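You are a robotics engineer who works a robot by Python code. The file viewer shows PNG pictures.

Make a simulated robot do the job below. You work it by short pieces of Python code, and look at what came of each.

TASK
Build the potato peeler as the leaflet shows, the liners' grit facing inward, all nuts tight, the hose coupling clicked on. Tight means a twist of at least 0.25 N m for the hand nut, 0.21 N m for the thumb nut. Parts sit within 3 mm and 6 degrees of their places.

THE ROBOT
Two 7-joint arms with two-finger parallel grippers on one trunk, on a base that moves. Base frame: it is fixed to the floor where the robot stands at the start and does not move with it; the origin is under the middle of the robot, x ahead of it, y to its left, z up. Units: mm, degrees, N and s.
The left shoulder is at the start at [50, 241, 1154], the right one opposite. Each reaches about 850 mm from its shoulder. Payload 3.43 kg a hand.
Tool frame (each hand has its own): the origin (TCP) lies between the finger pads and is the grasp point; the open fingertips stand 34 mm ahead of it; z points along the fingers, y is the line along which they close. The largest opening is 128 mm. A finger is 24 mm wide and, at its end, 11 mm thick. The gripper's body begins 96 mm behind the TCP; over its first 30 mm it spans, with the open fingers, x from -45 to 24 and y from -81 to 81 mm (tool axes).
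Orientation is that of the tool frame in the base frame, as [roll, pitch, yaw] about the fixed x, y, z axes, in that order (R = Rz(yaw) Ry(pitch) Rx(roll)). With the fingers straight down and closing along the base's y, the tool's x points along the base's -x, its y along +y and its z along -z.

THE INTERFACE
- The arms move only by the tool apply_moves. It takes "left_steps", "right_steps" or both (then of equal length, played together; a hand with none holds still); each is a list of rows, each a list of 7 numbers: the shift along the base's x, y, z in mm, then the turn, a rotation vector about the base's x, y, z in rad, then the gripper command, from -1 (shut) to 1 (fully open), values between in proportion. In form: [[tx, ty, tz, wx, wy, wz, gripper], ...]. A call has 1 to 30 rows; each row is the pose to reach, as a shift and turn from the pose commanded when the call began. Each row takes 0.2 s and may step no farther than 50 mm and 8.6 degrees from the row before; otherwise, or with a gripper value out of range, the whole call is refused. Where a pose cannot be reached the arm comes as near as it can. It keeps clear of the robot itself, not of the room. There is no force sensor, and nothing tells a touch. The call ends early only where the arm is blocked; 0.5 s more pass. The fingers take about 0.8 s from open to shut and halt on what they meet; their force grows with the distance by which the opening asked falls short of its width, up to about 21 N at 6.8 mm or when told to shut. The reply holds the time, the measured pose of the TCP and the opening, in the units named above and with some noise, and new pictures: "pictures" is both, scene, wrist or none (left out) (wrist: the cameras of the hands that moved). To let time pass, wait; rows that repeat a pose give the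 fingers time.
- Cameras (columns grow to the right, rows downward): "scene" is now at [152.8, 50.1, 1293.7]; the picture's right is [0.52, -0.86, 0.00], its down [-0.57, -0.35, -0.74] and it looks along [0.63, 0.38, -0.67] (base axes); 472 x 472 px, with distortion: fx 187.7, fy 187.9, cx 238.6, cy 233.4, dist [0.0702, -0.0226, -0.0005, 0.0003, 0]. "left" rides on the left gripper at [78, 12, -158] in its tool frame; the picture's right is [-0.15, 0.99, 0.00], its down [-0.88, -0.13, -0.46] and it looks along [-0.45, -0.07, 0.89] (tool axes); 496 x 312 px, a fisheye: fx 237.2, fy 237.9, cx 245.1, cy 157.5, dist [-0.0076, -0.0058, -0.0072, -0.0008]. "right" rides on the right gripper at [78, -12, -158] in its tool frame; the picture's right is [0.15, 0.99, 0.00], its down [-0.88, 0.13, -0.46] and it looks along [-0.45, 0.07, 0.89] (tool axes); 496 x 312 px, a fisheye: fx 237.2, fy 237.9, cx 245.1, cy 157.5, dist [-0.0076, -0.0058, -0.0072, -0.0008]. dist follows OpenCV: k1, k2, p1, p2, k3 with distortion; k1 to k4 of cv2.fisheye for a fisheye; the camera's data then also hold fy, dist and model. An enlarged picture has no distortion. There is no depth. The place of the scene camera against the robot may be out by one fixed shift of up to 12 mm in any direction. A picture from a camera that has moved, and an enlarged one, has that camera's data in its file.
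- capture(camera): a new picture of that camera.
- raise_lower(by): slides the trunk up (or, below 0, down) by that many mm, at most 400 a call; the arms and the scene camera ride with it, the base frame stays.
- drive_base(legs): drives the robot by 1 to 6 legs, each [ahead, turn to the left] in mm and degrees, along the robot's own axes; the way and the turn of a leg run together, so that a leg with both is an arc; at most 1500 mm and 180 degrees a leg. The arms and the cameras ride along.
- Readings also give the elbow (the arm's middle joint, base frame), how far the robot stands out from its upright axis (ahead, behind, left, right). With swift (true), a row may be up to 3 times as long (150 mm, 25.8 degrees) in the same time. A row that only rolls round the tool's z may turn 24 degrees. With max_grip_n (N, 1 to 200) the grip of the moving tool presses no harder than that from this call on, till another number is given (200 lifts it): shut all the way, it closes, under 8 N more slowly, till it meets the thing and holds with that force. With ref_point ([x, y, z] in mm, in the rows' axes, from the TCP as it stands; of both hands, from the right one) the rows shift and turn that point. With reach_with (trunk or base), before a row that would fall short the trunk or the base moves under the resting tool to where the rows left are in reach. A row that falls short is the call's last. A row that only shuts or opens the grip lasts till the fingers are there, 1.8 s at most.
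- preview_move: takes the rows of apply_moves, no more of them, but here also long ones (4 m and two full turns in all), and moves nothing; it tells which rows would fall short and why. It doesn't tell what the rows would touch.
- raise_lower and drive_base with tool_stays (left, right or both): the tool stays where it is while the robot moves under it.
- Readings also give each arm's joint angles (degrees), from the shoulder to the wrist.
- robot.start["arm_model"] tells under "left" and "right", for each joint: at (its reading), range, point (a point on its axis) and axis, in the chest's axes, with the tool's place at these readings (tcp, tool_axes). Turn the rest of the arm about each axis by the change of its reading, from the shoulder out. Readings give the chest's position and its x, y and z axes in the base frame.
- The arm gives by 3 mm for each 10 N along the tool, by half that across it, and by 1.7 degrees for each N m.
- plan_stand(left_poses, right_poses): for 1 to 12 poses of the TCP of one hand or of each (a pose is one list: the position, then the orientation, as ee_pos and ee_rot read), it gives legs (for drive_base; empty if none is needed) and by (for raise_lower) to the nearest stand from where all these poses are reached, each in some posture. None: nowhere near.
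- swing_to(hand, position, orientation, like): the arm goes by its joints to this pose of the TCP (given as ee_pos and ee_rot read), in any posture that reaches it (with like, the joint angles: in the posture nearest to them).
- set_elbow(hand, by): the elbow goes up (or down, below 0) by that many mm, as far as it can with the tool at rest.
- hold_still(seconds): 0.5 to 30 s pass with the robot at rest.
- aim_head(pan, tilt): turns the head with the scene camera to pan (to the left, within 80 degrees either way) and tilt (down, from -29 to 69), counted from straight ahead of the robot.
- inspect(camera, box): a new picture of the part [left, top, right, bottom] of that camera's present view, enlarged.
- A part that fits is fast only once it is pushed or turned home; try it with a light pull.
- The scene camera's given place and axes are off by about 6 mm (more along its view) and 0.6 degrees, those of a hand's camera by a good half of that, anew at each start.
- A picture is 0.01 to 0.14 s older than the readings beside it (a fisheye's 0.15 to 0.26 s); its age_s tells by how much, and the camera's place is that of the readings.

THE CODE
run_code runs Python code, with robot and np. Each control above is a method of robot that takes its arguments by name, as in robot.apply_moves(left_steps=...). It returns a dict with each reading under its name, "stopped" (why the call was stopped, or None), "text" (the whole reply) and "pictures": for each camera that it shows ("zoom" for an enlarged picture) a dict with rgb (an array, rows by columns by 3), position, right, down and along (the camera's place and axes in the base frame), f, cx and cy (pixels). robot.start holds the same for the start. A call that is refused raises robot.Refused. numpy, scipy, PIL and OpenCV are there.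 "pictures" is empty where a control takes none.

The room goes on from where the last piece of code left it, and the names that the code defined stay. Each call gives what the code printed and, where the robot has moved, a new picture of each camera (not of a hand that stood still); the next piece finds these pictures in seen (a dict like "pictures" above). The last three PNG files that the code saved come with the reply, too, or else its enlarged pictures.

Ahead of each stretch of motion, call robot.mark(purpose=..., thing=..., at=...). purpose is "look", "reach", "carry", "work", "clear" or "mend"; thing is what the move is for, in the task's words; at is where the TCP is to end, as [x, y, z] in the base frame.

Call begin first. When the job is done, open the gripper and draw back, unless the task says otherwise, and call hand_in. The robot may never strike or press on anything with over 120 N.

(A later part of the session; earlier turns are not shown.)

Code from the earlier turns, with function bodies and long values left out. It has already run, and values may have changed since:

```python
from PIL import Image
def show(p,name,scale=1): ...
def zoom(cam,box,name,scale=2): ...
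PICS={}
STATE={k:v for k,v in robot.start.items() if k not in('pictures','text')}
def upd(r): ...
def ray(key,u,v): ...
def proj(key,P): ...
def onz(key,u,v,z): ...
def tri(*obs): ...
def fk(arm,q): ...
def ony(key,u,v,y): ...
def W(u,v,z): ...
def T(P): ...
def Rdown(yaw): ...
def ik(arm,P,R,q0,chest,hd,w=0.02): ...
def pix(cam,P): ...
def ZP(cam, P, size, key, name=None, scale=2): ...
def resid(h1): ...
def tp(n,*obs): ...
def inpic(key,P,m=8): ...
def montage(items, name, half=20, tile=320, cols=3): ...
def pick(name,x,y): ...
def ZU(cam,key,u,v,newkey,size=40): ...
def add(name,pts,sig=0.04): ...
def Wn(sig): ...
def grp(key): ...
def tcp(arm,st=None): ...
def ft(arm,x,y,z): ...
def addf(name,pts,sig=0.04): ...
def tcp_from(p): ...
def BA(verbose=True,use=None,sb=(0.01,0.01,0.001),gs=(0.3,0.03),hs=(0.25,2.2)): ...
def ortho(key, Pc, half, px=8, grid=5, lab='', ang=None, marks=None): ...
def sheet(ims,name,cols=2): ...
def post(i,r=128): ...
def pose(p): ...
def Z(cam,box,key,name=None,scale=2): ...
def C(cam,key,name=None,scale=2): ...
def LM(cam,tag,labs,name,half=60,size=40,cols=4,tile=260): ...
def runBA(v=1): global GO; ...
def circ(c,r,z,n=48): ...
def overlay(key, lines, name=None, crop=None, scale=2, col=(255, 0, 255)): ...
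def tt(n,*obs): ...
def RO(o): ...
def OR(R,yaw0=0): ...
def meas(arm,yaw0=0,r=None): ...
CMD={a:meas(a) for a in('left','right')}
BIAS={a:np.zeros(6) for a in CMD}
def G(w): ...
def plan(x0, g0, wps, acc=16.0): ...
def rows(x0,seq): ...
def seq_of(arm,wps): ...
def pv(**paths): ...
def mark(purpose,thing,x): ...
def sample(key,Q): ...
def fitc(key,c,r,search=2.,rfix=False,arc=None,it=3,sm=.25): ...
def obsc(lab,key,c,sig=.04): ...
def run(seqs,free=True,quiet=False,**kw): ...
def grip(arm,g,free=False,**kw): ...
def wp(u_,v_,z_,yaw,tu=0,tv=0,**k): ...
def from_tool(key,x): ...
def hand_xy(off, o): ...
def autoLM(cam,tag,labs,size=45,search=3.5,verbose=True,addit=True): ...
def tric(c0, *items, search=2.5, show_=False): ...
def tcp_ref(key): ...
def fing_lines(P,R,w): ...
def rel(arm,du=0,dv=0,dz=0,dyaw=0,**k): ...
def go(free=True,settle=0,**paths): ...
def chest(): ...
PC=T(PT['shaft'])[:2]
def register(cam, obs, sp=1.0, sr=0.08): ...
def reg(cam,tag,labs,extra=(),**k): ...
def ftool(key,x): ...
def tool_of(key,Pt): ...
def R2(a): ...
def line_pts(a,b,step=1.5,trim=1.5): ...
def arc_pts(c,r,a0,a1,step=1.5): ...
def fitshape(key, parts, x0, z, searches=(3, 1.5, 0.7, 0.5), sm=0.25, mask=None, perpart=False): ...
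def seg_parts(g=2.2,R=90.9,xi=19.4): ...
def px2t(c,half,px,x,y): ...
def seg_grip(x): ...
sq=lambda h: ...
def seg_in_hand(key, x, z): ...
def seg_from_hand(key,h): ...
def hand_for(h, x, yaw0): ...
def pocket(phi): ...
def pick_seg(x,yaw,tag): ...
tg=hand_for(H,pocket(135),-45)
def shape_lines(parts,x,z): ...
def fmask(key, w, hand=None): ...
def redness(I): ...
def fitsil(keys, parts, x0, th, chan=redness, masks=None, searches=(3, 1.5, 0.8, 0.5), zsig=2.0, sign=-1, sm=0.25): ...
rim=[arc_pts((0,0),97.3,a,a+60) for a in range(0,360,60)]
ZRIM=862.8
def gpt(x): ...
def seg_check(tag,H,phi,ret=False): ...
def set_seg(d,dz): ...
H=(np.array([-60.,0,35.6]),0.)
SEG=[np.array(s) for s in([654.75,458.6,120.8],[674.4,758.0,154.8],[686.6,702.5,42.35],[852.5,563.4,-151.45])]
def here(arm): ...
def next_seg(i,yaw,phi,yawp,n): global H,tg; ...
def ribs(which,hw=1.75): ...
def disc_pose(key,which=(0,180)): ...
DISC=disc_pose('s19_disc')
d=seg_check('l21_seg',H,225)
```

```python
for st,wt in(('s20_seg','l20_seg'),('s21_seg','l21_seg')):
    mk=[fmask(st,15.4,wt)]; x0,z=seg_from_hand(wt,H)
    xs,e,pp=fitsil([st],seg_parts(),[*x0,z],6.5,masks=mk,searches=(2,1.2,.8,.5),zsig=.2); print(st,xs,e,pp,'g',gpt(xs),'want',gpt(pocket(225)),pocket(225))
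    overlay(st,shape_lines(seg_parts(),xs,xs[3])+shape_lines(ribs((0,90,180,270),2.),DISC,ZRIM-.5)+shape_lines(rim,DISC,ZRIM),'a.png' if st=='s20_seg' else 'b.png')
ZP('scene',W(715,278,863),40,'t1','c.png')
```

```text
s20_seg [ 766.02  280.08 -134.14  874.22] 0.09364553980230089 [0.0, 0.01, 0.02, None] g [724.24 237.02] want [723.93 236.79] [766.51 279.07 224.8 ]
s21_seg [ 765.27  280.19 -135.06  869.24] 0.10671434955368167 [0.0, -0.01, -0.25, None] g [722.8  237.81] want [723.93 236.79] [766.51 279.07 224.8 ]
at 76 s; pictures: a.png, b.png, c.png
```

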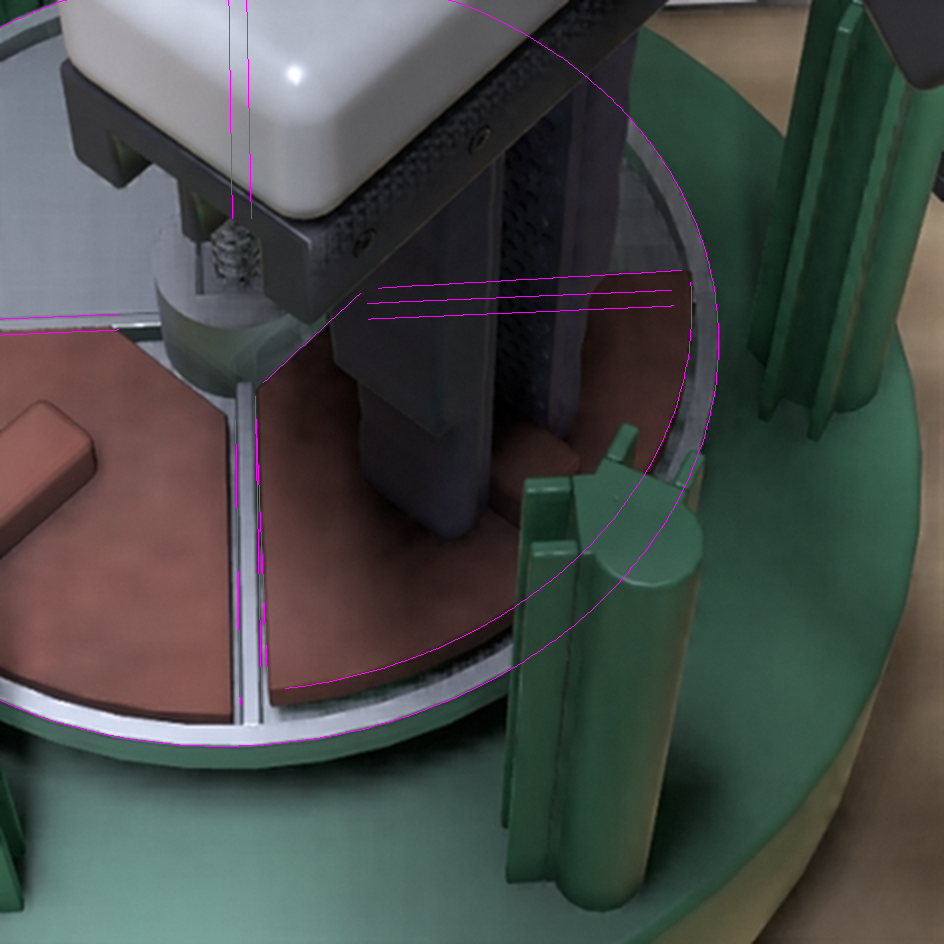

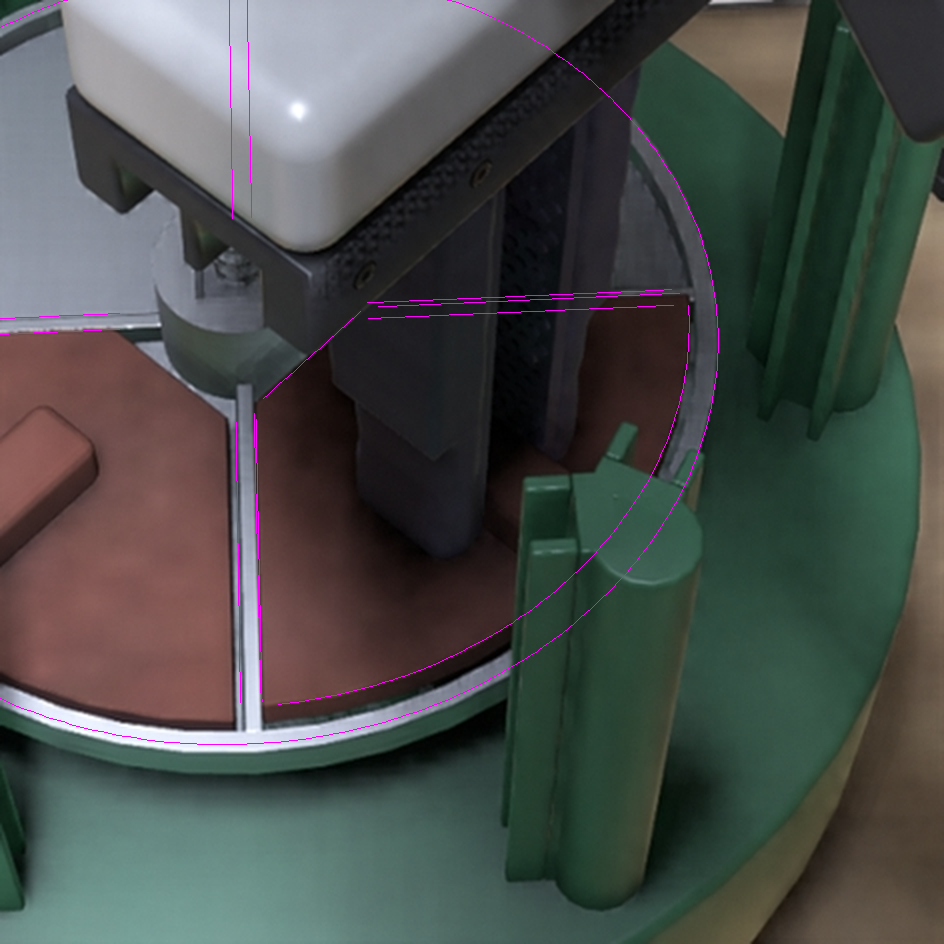

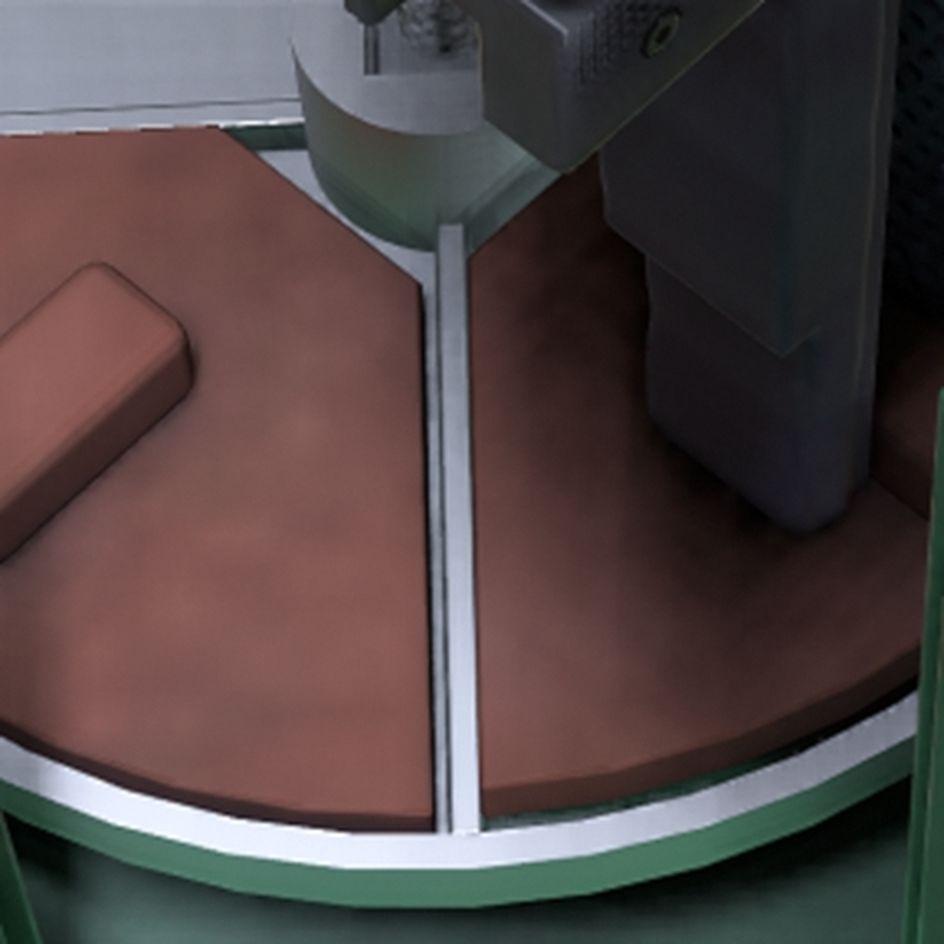

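```python
mark('mend','segment',here('left')[:3]+[.3,-1.1,7])
a=CMD['left']+[0,0,6,0,0,0]; b=CMD['left']+[.3,-1.1,7,.1,0,0]
run({'left':[(x,-1.) for x in(a,b,b)]},free=False)
def seg_scene(st,wt,phi,zrel):
    mk=[fmask(st,STATE['left_width'],wt)]; x0,z=seg_from_hand(wt,H)
    xs,e,pp=fitsil([st],seg_parts(),[*x0,ZRIM+zrel],6.5,masks=mk,searches=(2,1.2,.8,.5),zsig=.01); pk=pocket(phi)
    d=np.r_[gpt(pk)-gpt(xs),(pk[2]-xs[2]+180)%360-180]; print(' scene: seg',xs,round(e,2),pp,'correction',d); return d
ZP('left',W(*tg[:2],865),190,'l22_seg','a.png'); ZP('scene',W(*tg[:2],865),70,'s22_seg'); ZP('scene',W(715,278,863),40,'t1','b.png')
ZP('scene',W(*PC,865),90,'s22_disc'); print(disc_pose('s22_disc',(180,)))
d=seg_check('l22_seg',H,225); seg_scene('s22_seg','l22_seg',225,d[3])
```

```text
t=76.9 left n=3 at [724.38 236.13 905.83  44.6   -0.03  -0.11] err [ 0.55  0.69 -0.05 -0.11 -0.03 -0.03] w 15.3 q [99, 7, -102, 94, 98, -79, 130] chest z 1153.3
[767.41 280.09   0.2 ]
 rim [769.54 280.17  -1.   862.83] 0.1 [None, -0.21, 0.02, -0.0, -0.05, 0.15]
 seg [ 767.82  279.41 -135.14  869.72] pred [ 767.71  278.94 -135.56] 870.5 0.05 [-0.04, -0.0, -0.08, 0.12]
 correction [ 0.9   0.02 -0.06] top above rim 6.89
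 scene: seg [ 766.71  278.63 -135.27  869.69] 0.1 [0.0, 0.01, 0.43, None] correction [-0.15  0.39  0.07]
at 77 s; pictures: scene, a.png, b.png
```

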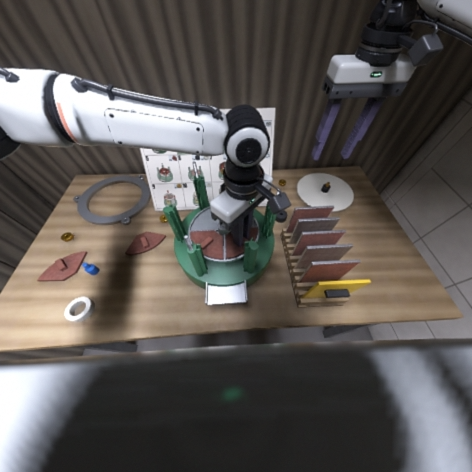

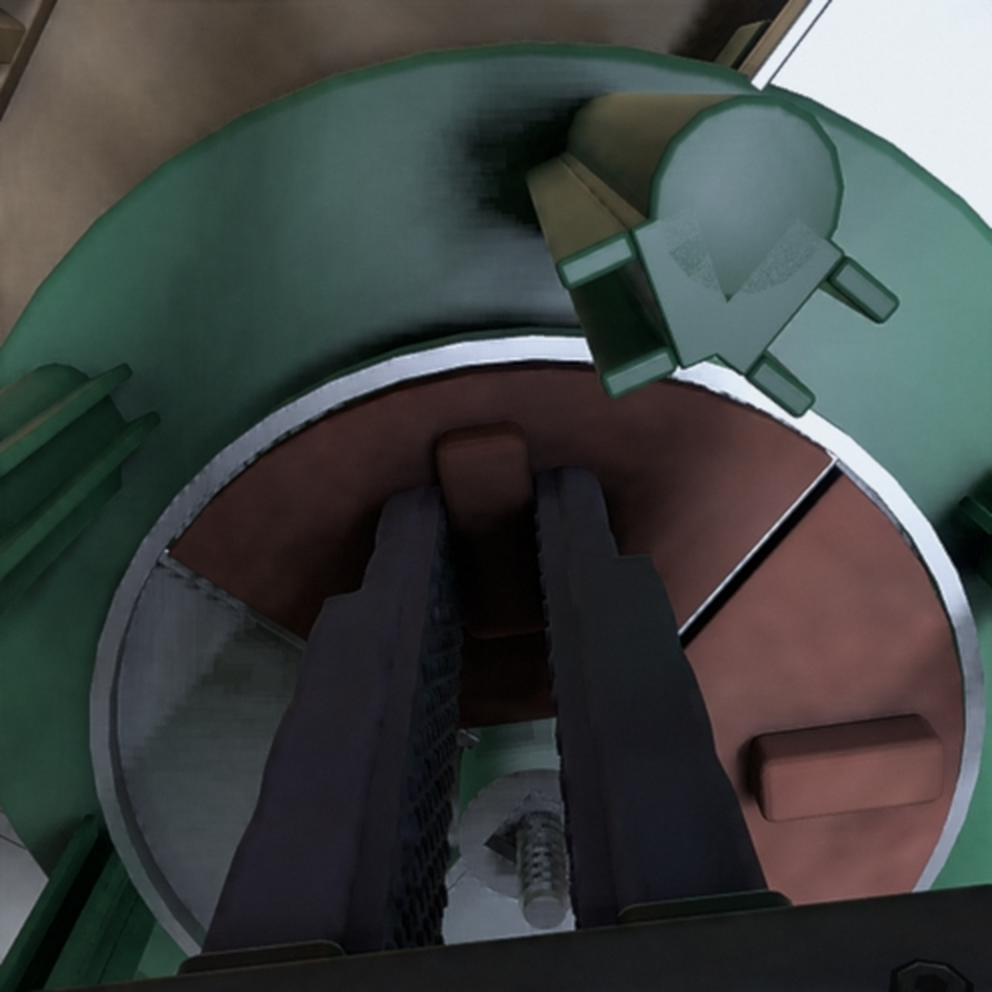

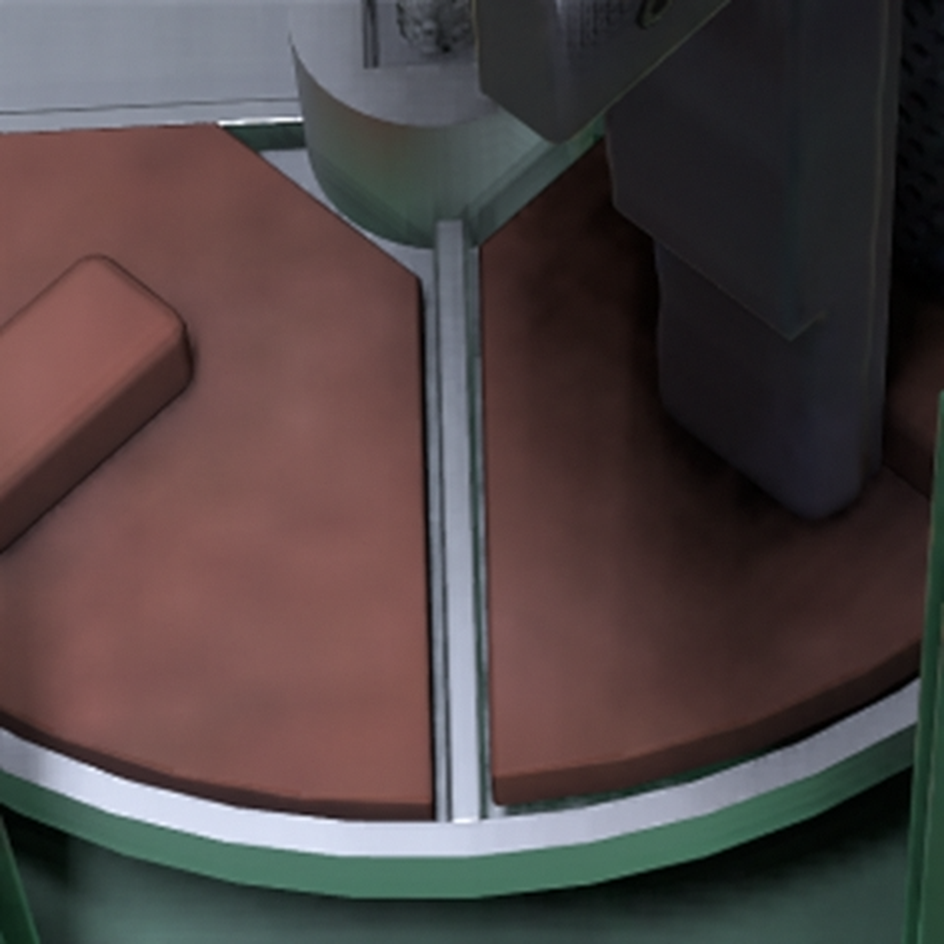

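```python
DISC=disc_pose('s22_disc',(180,))
set_seg([.5,.1,.25],-6.3)
ZP('left',W(*tg[:2],865),190,'l23_seg','a.png'); ZP('scene',W(715,278,863),60,'t1','b.png')
d=seg_check('l23_seg',H,225)
```

```text
t=78.0 left n=4 at [724.81 235.15 899.77  45.11  -0.13  -0.12] err [ 0.48 -0.38  0.19  0.15 -0.12 -0.04] w 15.3 q [98, 7, -102, 94, 98, -78, 131] chest z 1153.4
 rim [768.85 279.4   -1.   861.92] 0.1 [None, -0.02, -0.0, 0.0, -0.05, 0.14]
 seg [ 769.    278.19 -135.21  862.82] pred [ 767.81  277.68 -135.04] 864.2 0.12 [-0.01, 0.03, -0.05, -0.15]
 correction [-0.63  0.13  0.41] top above rim 0.91
at 78 s; pictures: scene, left, a.png, b.png
```

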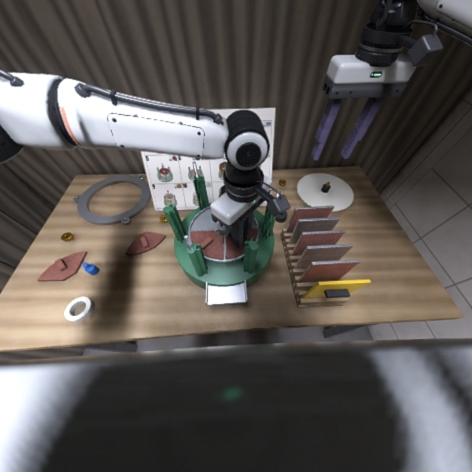

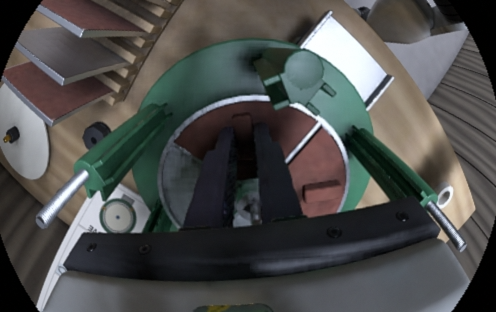

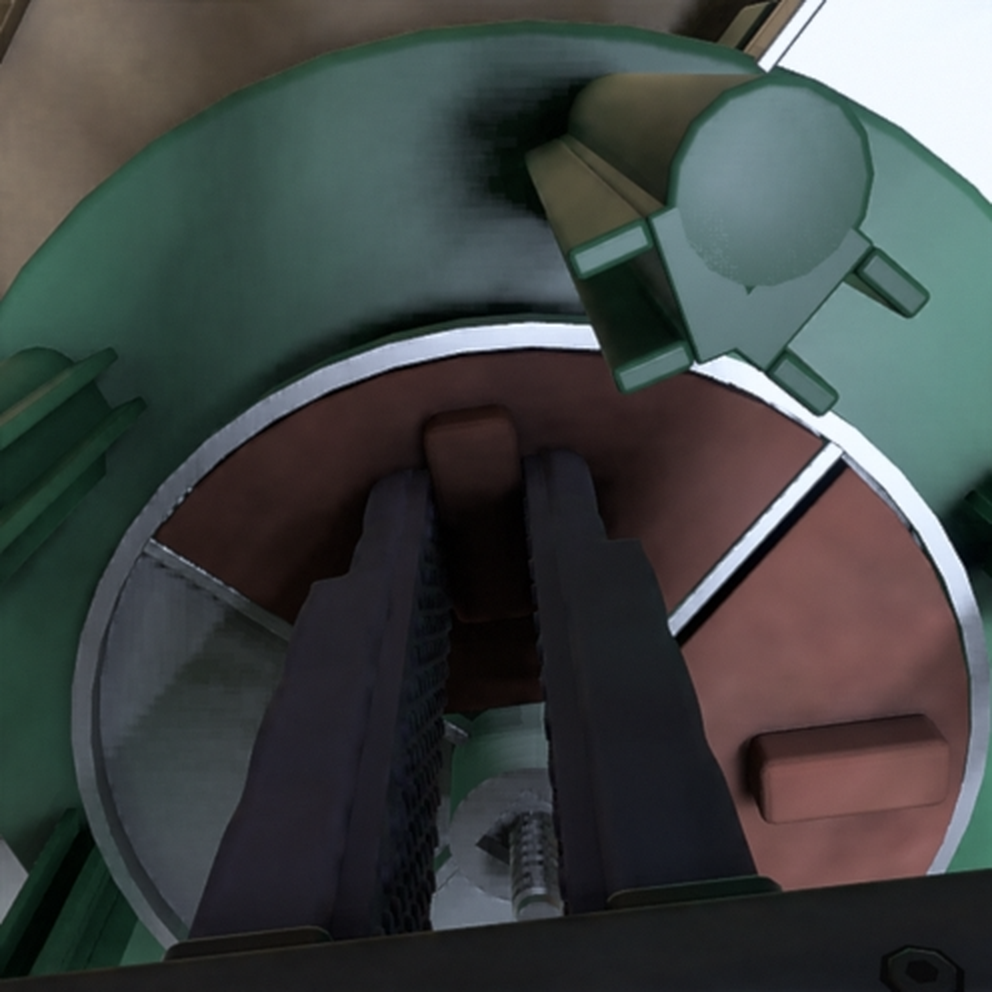

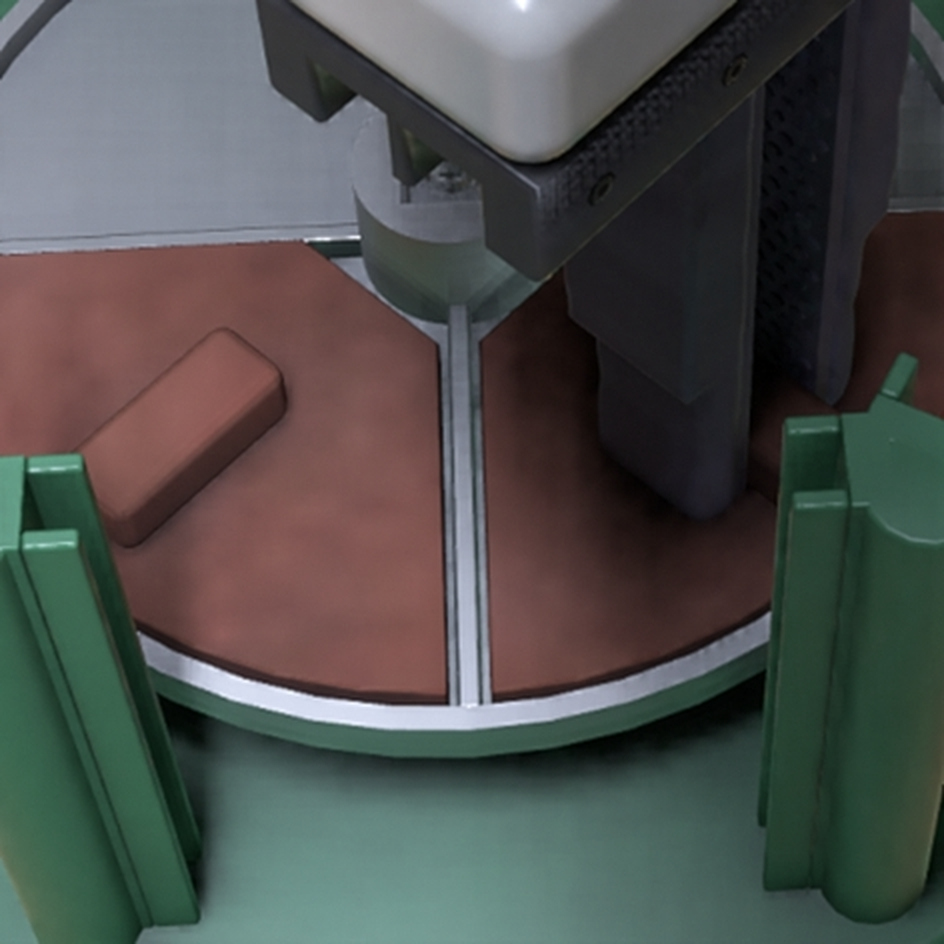

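```python
def next_seg(i,yaw,phi,yawp,n):
    global H,tg,DISC
    x=SEG[i]; g=gpt(x); c=here('left')
    mark('clear','segment',[c[0],c[1],1050]); grip('left',G(34),quiet=True)
    mark('reach','segment',[*g,802.5])
    go(left=[wp(c[0],c[1],1075,c[3],r=60),wp(*g,1030,yaw,r=110),wp(*g,802.5,yaw,v=40)])
    ZP('scene',W(*PC,865),90,f's{n}_disc','c.png'); DISC=disc_pose(f's{n}_disc'); print('disc',DISC)
    grip('left',-1,quiet=True); tag=f'l{n}_seg'; ZP('left',W(*g,766),180,tag); print('width',STATE['left_width'])
    assert 12<STATE['left_width']<18
    xs,e,pp=fitsil([tag],seg_parts(),[*x,766.5],6,masks=[fmask(tag,STATE['left_width'])]); H=seg_in_hand(tag,xs[:3],xs[3]); print('seg',xs,round(e,2),pp,'in hand',H)
    tg=hand_for(H,pocket(phi),yawp); zh=ZRIM+2.5+6+H[0][2]
    mark('carry','segment',[*tg[:2],zh])
    go(settle=2,left=[wp(*g,1060,yaw+(tg[2]-yaw)*.2,r=120),wp(tg[0],tg[1],1078,tg[2],r=45),wp(tg[0],tg[1],zh,tg[2],v=32)])
    ZP('left',W(*tg[:2],865),190,f'l{n+1}_seg','a.png'); ZP('scene',W(*tg[:2],865),70,f's{n+1}_seg','b.png')
    d=seg_check(f'l{n+1}_seg',H,phi); d2=seg_scene(f's{n+1}_seg',f'l{n+1}_seg',phi,d[3]); return d,d2
d,d2=next_seg(2,42.35,45,45,24)
```

```text
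t=83.9 left n=23 at [731.78 742.15 802.16  42.42   0.02  -0.03] err [ 0.83 -0.77 -0.34  0.07  0.02 -0.03] w 34.4 q [89, 78, -110, 96, 88, -69, 61] chest z 1153.5
disc [766.54 280.15   0.6 ]
width 15.6
seg [688.14 702.94  42.3  766.97] 0.0 [0.0, -0.0, -0.0, 0.0] in hand (array([59.36,  0.05, 35.37]), np.float64(-179.84518816548612))
t=90.0 left n=25 at [808.67 324.88 907.12  45.67  -0.17   0.11] err [-0.09  1.46  0.46 -0.09 -0.17  0.11] w 15.6 q [96, 19, -100, 86, 96, -83, 112] chest z 1152.6
 rim [768.86 279.77  -1.24 863.04] 0.08 [-0.07, 0.04, 0.11, None, None, -0.01]
 seg [767.6  282.66  45.41 872.34] pred [767.51 282.51  45.48] 872.3 0.1 [0.0, -0.14, -0.0, -0.4]
 correction [ 1.89 -1.97  0.19] top above rim 9.3
 scene: seg [765.41 282.9   45.52 872.1 ] 0.09 [0.04, 0.09, 0.06, -0.15] correction [ 1.84 -1.91  0.08]
at 90 s; pictures: scene, left, c.png, a.png, b.png
```

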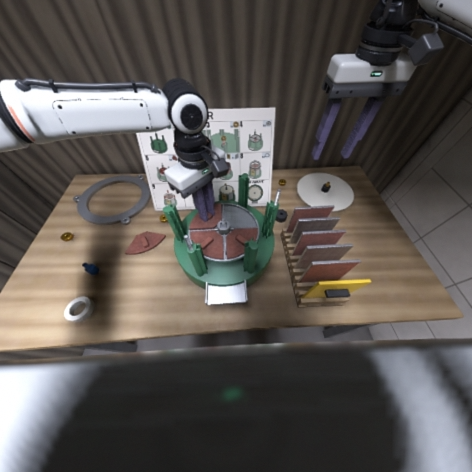

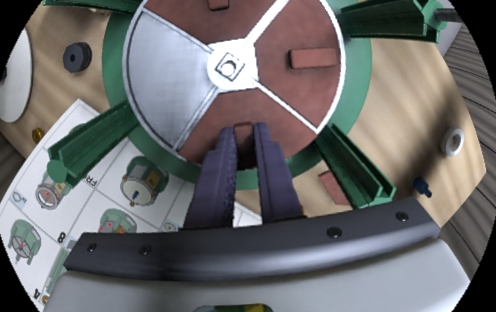

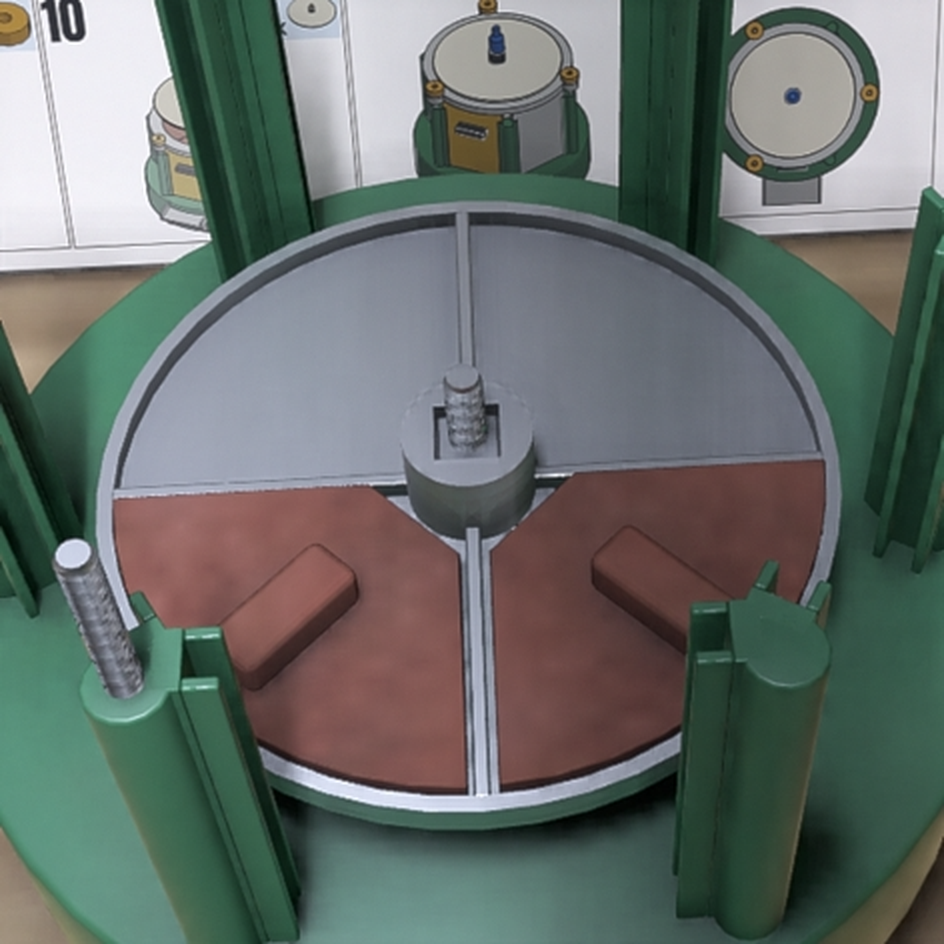

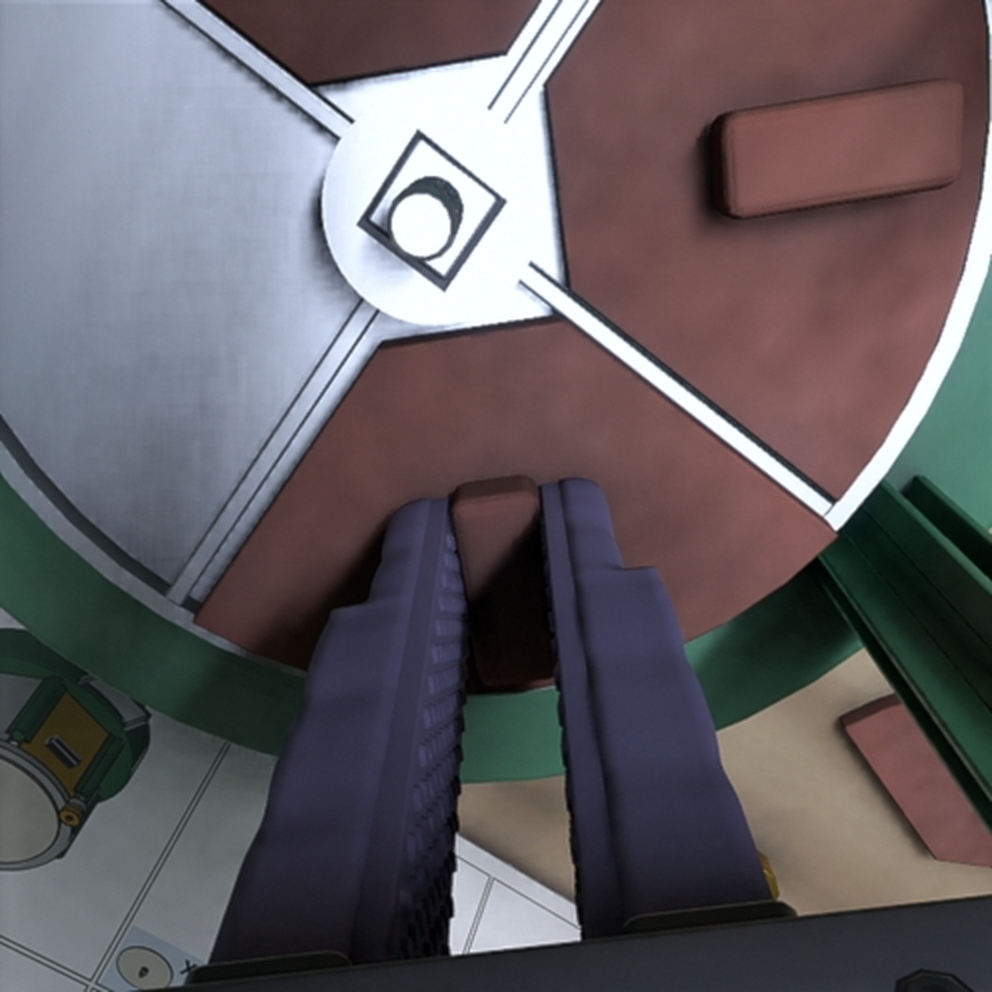

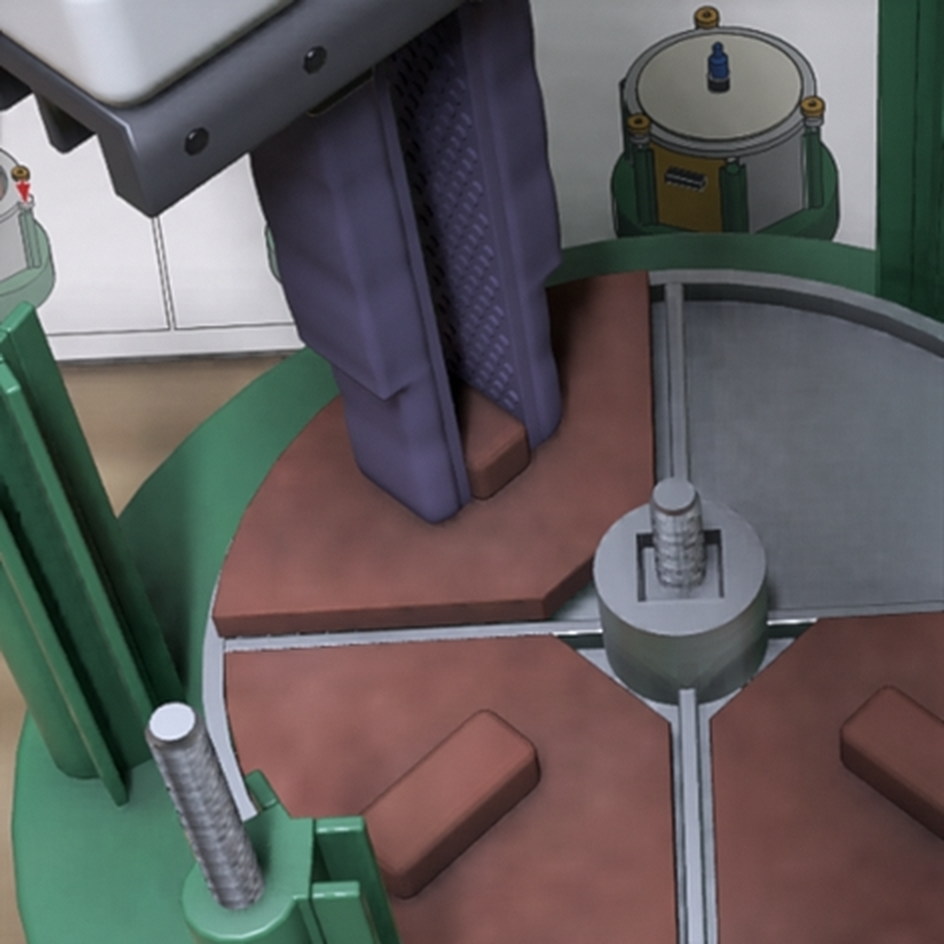

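```python
def set_seg(d,dz):
    mark('carry','segment',here('left')[:3]+[d[0],d[1],dz])
    run({'left':[(CMD['left']+[d[0],d[1],dz*f,d[2],0,0],-1.) for f in(.1,.5,1,1)]},free=False)
set_seg((d[:3]+d2)/2,-8.2)
ZP('left',W(*tg[:2],865),190,'l26_seg','a.png'); ZP('scene',W(*PC,865),90,'t1','b.png')
d=seg_check('l26_seg',H,45)
```

```text
t=90.9 left n=4 at [809.76 323.21 900.2   45.7   -0.18   0.07] err [-0.82  1.    1.51 -0.14 -0.1   0.01] w 15.6 q [95, 19, -100, 85, 96, -82, 112] chest z 1152.7
 rim [768.   281.2   -1.   862.52] 0.05 [-0.02, 0.0, None, None, None, 0.0]
 seg [768.56 281.56  45.54 864.96] pred [768.54 281.54  45.55] 864.9 0.11 [0.05, -0.04, -0.05, -0.51]
 correction [0.17 0.47 0.06] top above rim 2.43
at 91 s; pictures: scene, left, a.png, b.png
```

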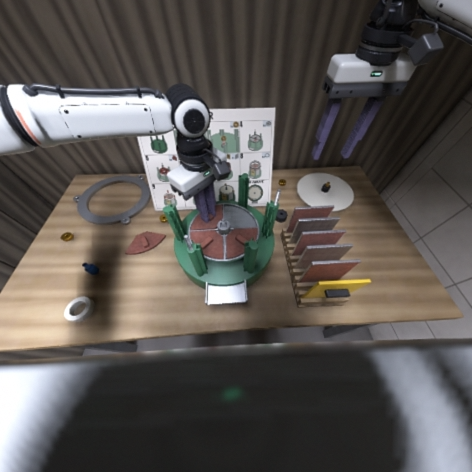

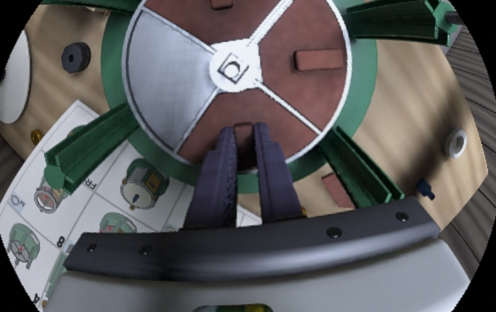

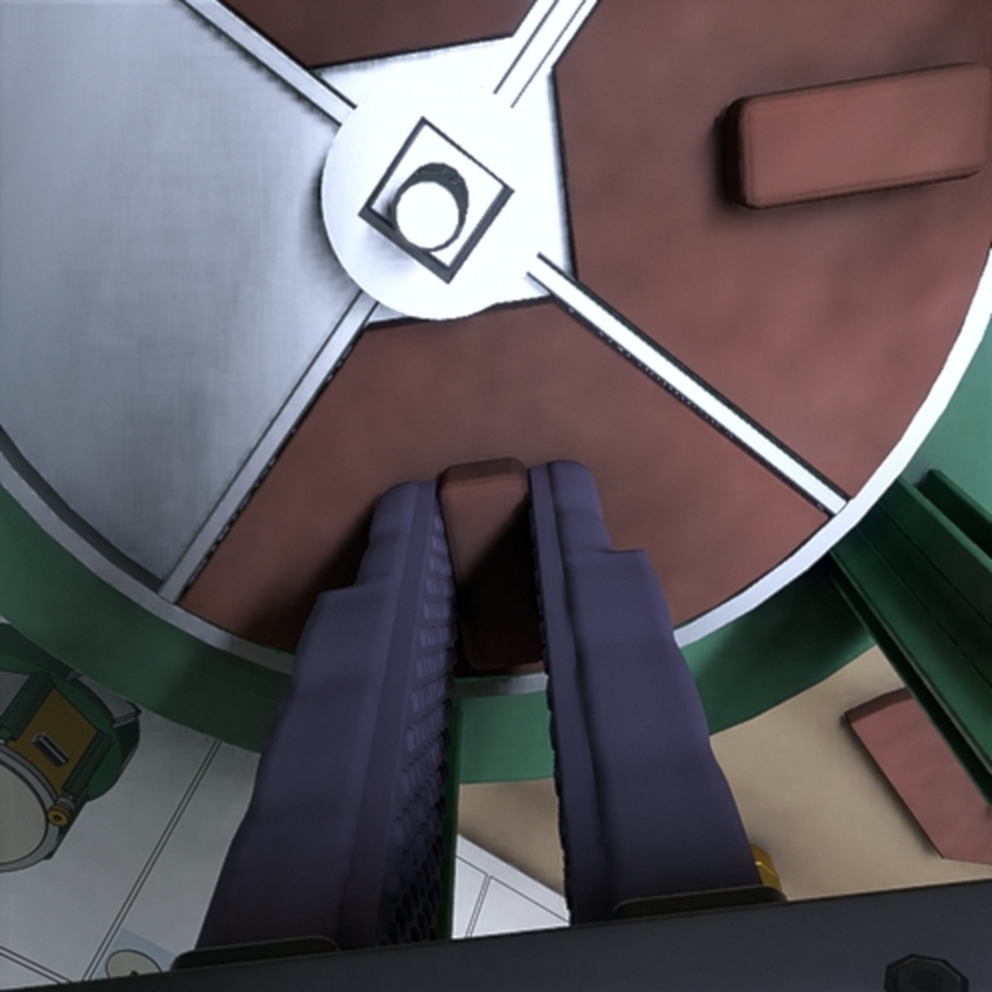

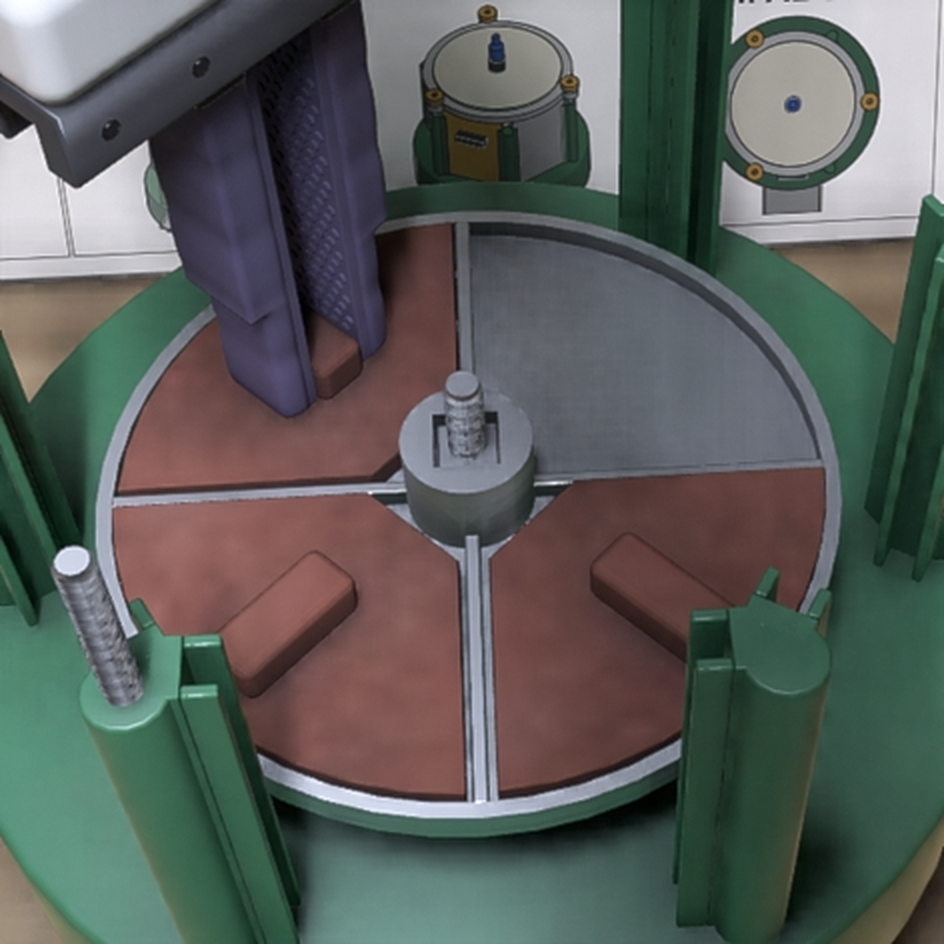

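```python
pv(left=[wp(809,323,1075,45,r=60),wp(*gpt(SEG[3]),1030,-151.45,r=110),wp(*gpt(SEG[3]),802.5,-151.45,v=40)])
d,d2=next_seg(3,-151.45,315,-45,27)
```

```text
36 rows: left hand would fall short: row 14, 15, 16, 17, 18 (row 14: joint 3, 7 at its end (1 is at the shoulder); short by 5.0 mm and 86.0 degrees; another posture of the arm reaches the last pose; with reach_with the robot looks for a place from which the rows are in reach)
t=99.8 left n=36 at [ 799.7   534.74  803.43 -151.37   -0.04    0.19] err [-0.09  0.02  0.93  0.08 -0.04  0.19] w 34.4 q [76, 50, -92, 95, 80, -79, -105] chest z 1153.8
disc [767.32 280.02   0.  ]
width 15.6
seg [ 852.97  564.47 -151.28  768.19] 0.05 [0.0, 0.0, -0.0, -0.1] in hand (array([60.79, -0.07, 35.18]), np.float64(179.90917007636295))
t=105.9 left n=26 at [809.66 235.82 906.99 -45.3    0.    -0.05] err [-1.4  -0.42  0.51 -0.21  0.   -0.05] w 15.6 q [93, 4, -96, 72, 95, -85, 24] chest z 1151.9
 rim [768.31 279.14   5.01 862.52] 0.05 [-0.01, None, None, None, 0.01, -0.0]
 seg [768.07 278.39 -45.37 870.06] pred [767.54 279.23 -45.2 ] 871.6 0.08 [0.03, -0.13, -0.04, -0.44]
 correction [1.29 0.25 0.37] top above rim 7.54
 scene: seg [766.49 279.38 -45.02 870.34] 0.07 [0.05, 0.05, 0.04, -0.1] correction [ 1.62 -0.12  0.02]
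at 106 s; pictures: scene, left, c.png, a.png, b.png
```

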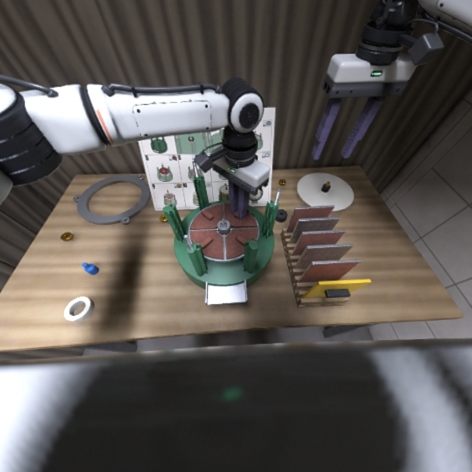

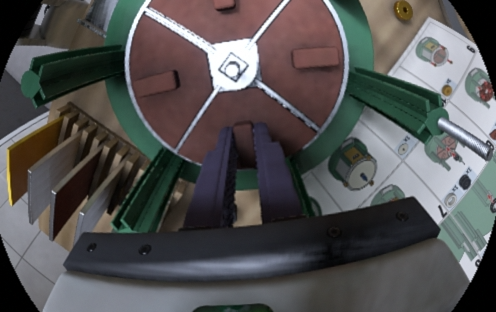

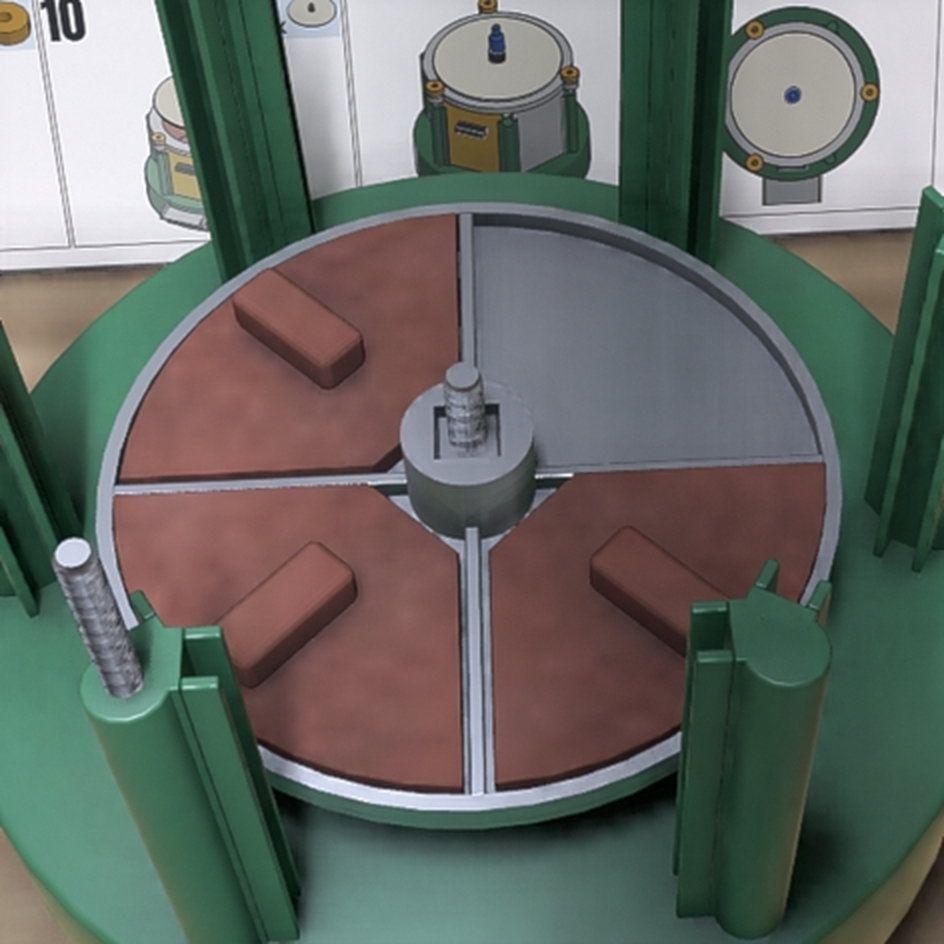

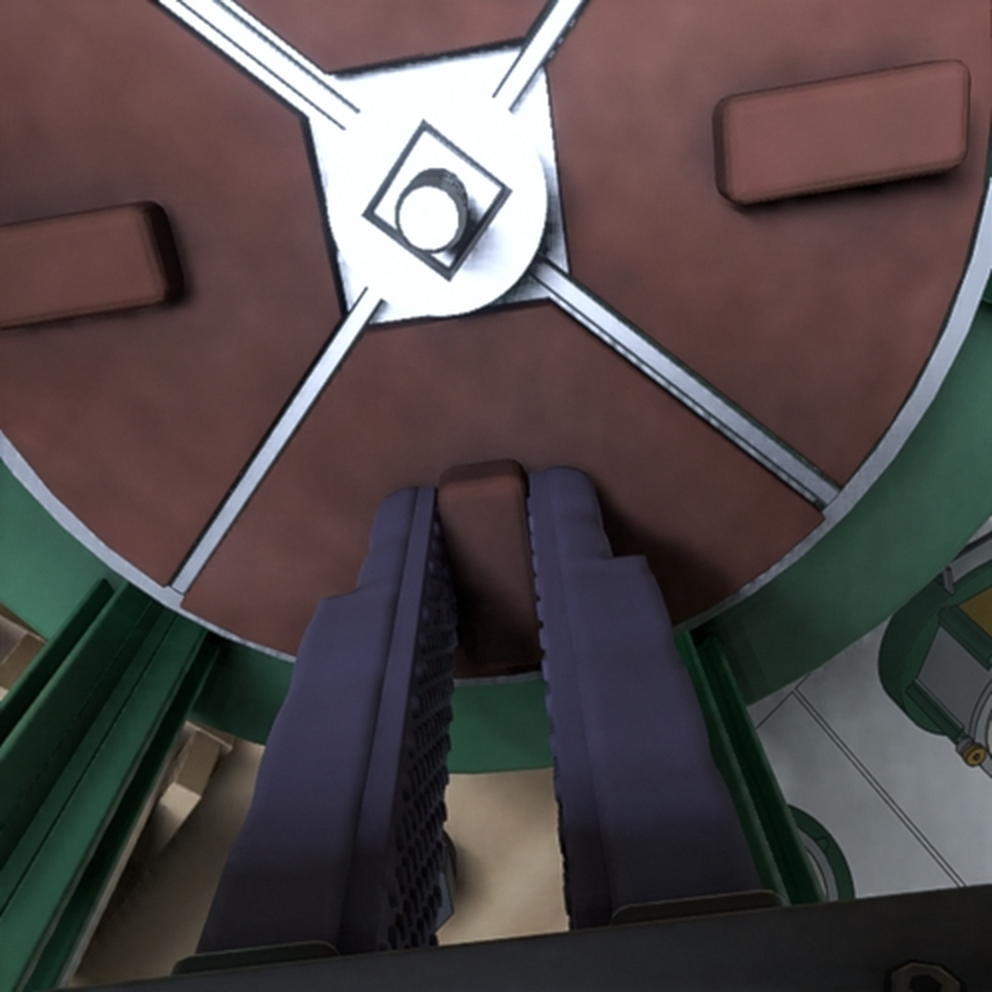

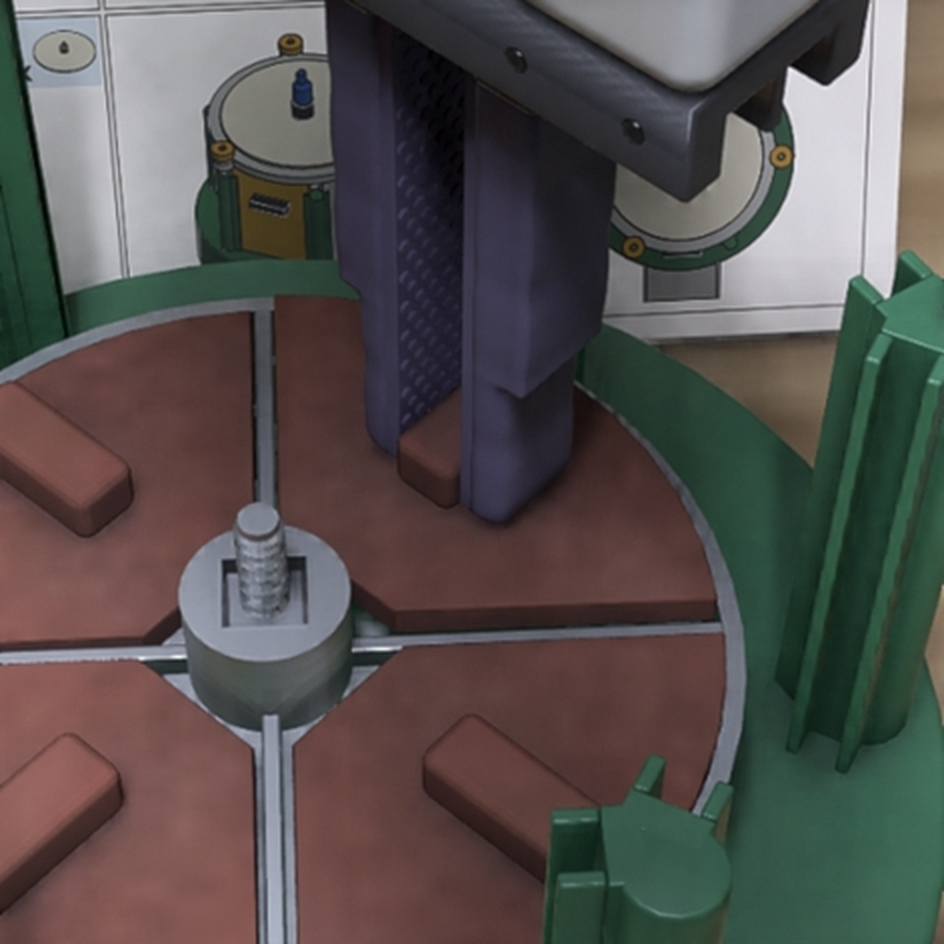

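```python
set_seg((d[:3]+d2)/2,-7.2)
ZP('left',W(*tg[:2],865),190,'l29_seg','a.png'); ZP('scene',W(*PC,865),90,'t1','b.png')
d=seg_check('l29_seg',H,315)
WH=np.array([608.3,649.4,779.]); print(tric(WH,('l1_white',28),('s1_white',28)))
ZP('scene',W(*WH),40,'s29_white'); print(tric(WH,('l1_white',28),('s1_white',28),('s29_white',28)), fitc('s29_white',WH,17.6))
```

```text
t=106.8 left n=4 at [810.73 235.02 901.   -44.85  -0.01  -0.12] err [-1.08 -1.07  1.46  0.15 -0.01 -0.09] w 15.6 q [92, 3, -97, 71, 94, -85, 24] chest z 1152.0
 rim [767.02 279.14  -0.78 863.58] 0.05 [0.0, None, None, None, 0.0, -0.04]
 seg [768.51 276.99 -44.96 864.49] pred [767.8  277.97 -44.82] 866.6 0.1 [0.0, -0.05, 0.0, -0.4]
 correction [-0.74  1.35 -0.04] top above rim 0.91
   l1_white [608.39 649.53 779.  ] 27.81 0.009
   s1_white [607.21 648.04 779.  ] 27.88 0.008
(array([607.95, 649.26, 776.94]), [0.2, 0.2])
   l1_white [608.39 649.53 779.  ] 27.81 0.009
   s1_white [607.21 648.04 779.  ] 27.88 0.008
   s29_white [607.28 647.79 779.  ] 27.78 0.013
(array([607.92, 649.28, 776.97]), [0.2, 0.2, 0.1]) (array([607.28, 647.79, 779.  ]), np.float64(17.615905283994543), 0.004838614687443591)
at 107 s; pictures: scene, left, a.png, b.png
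```

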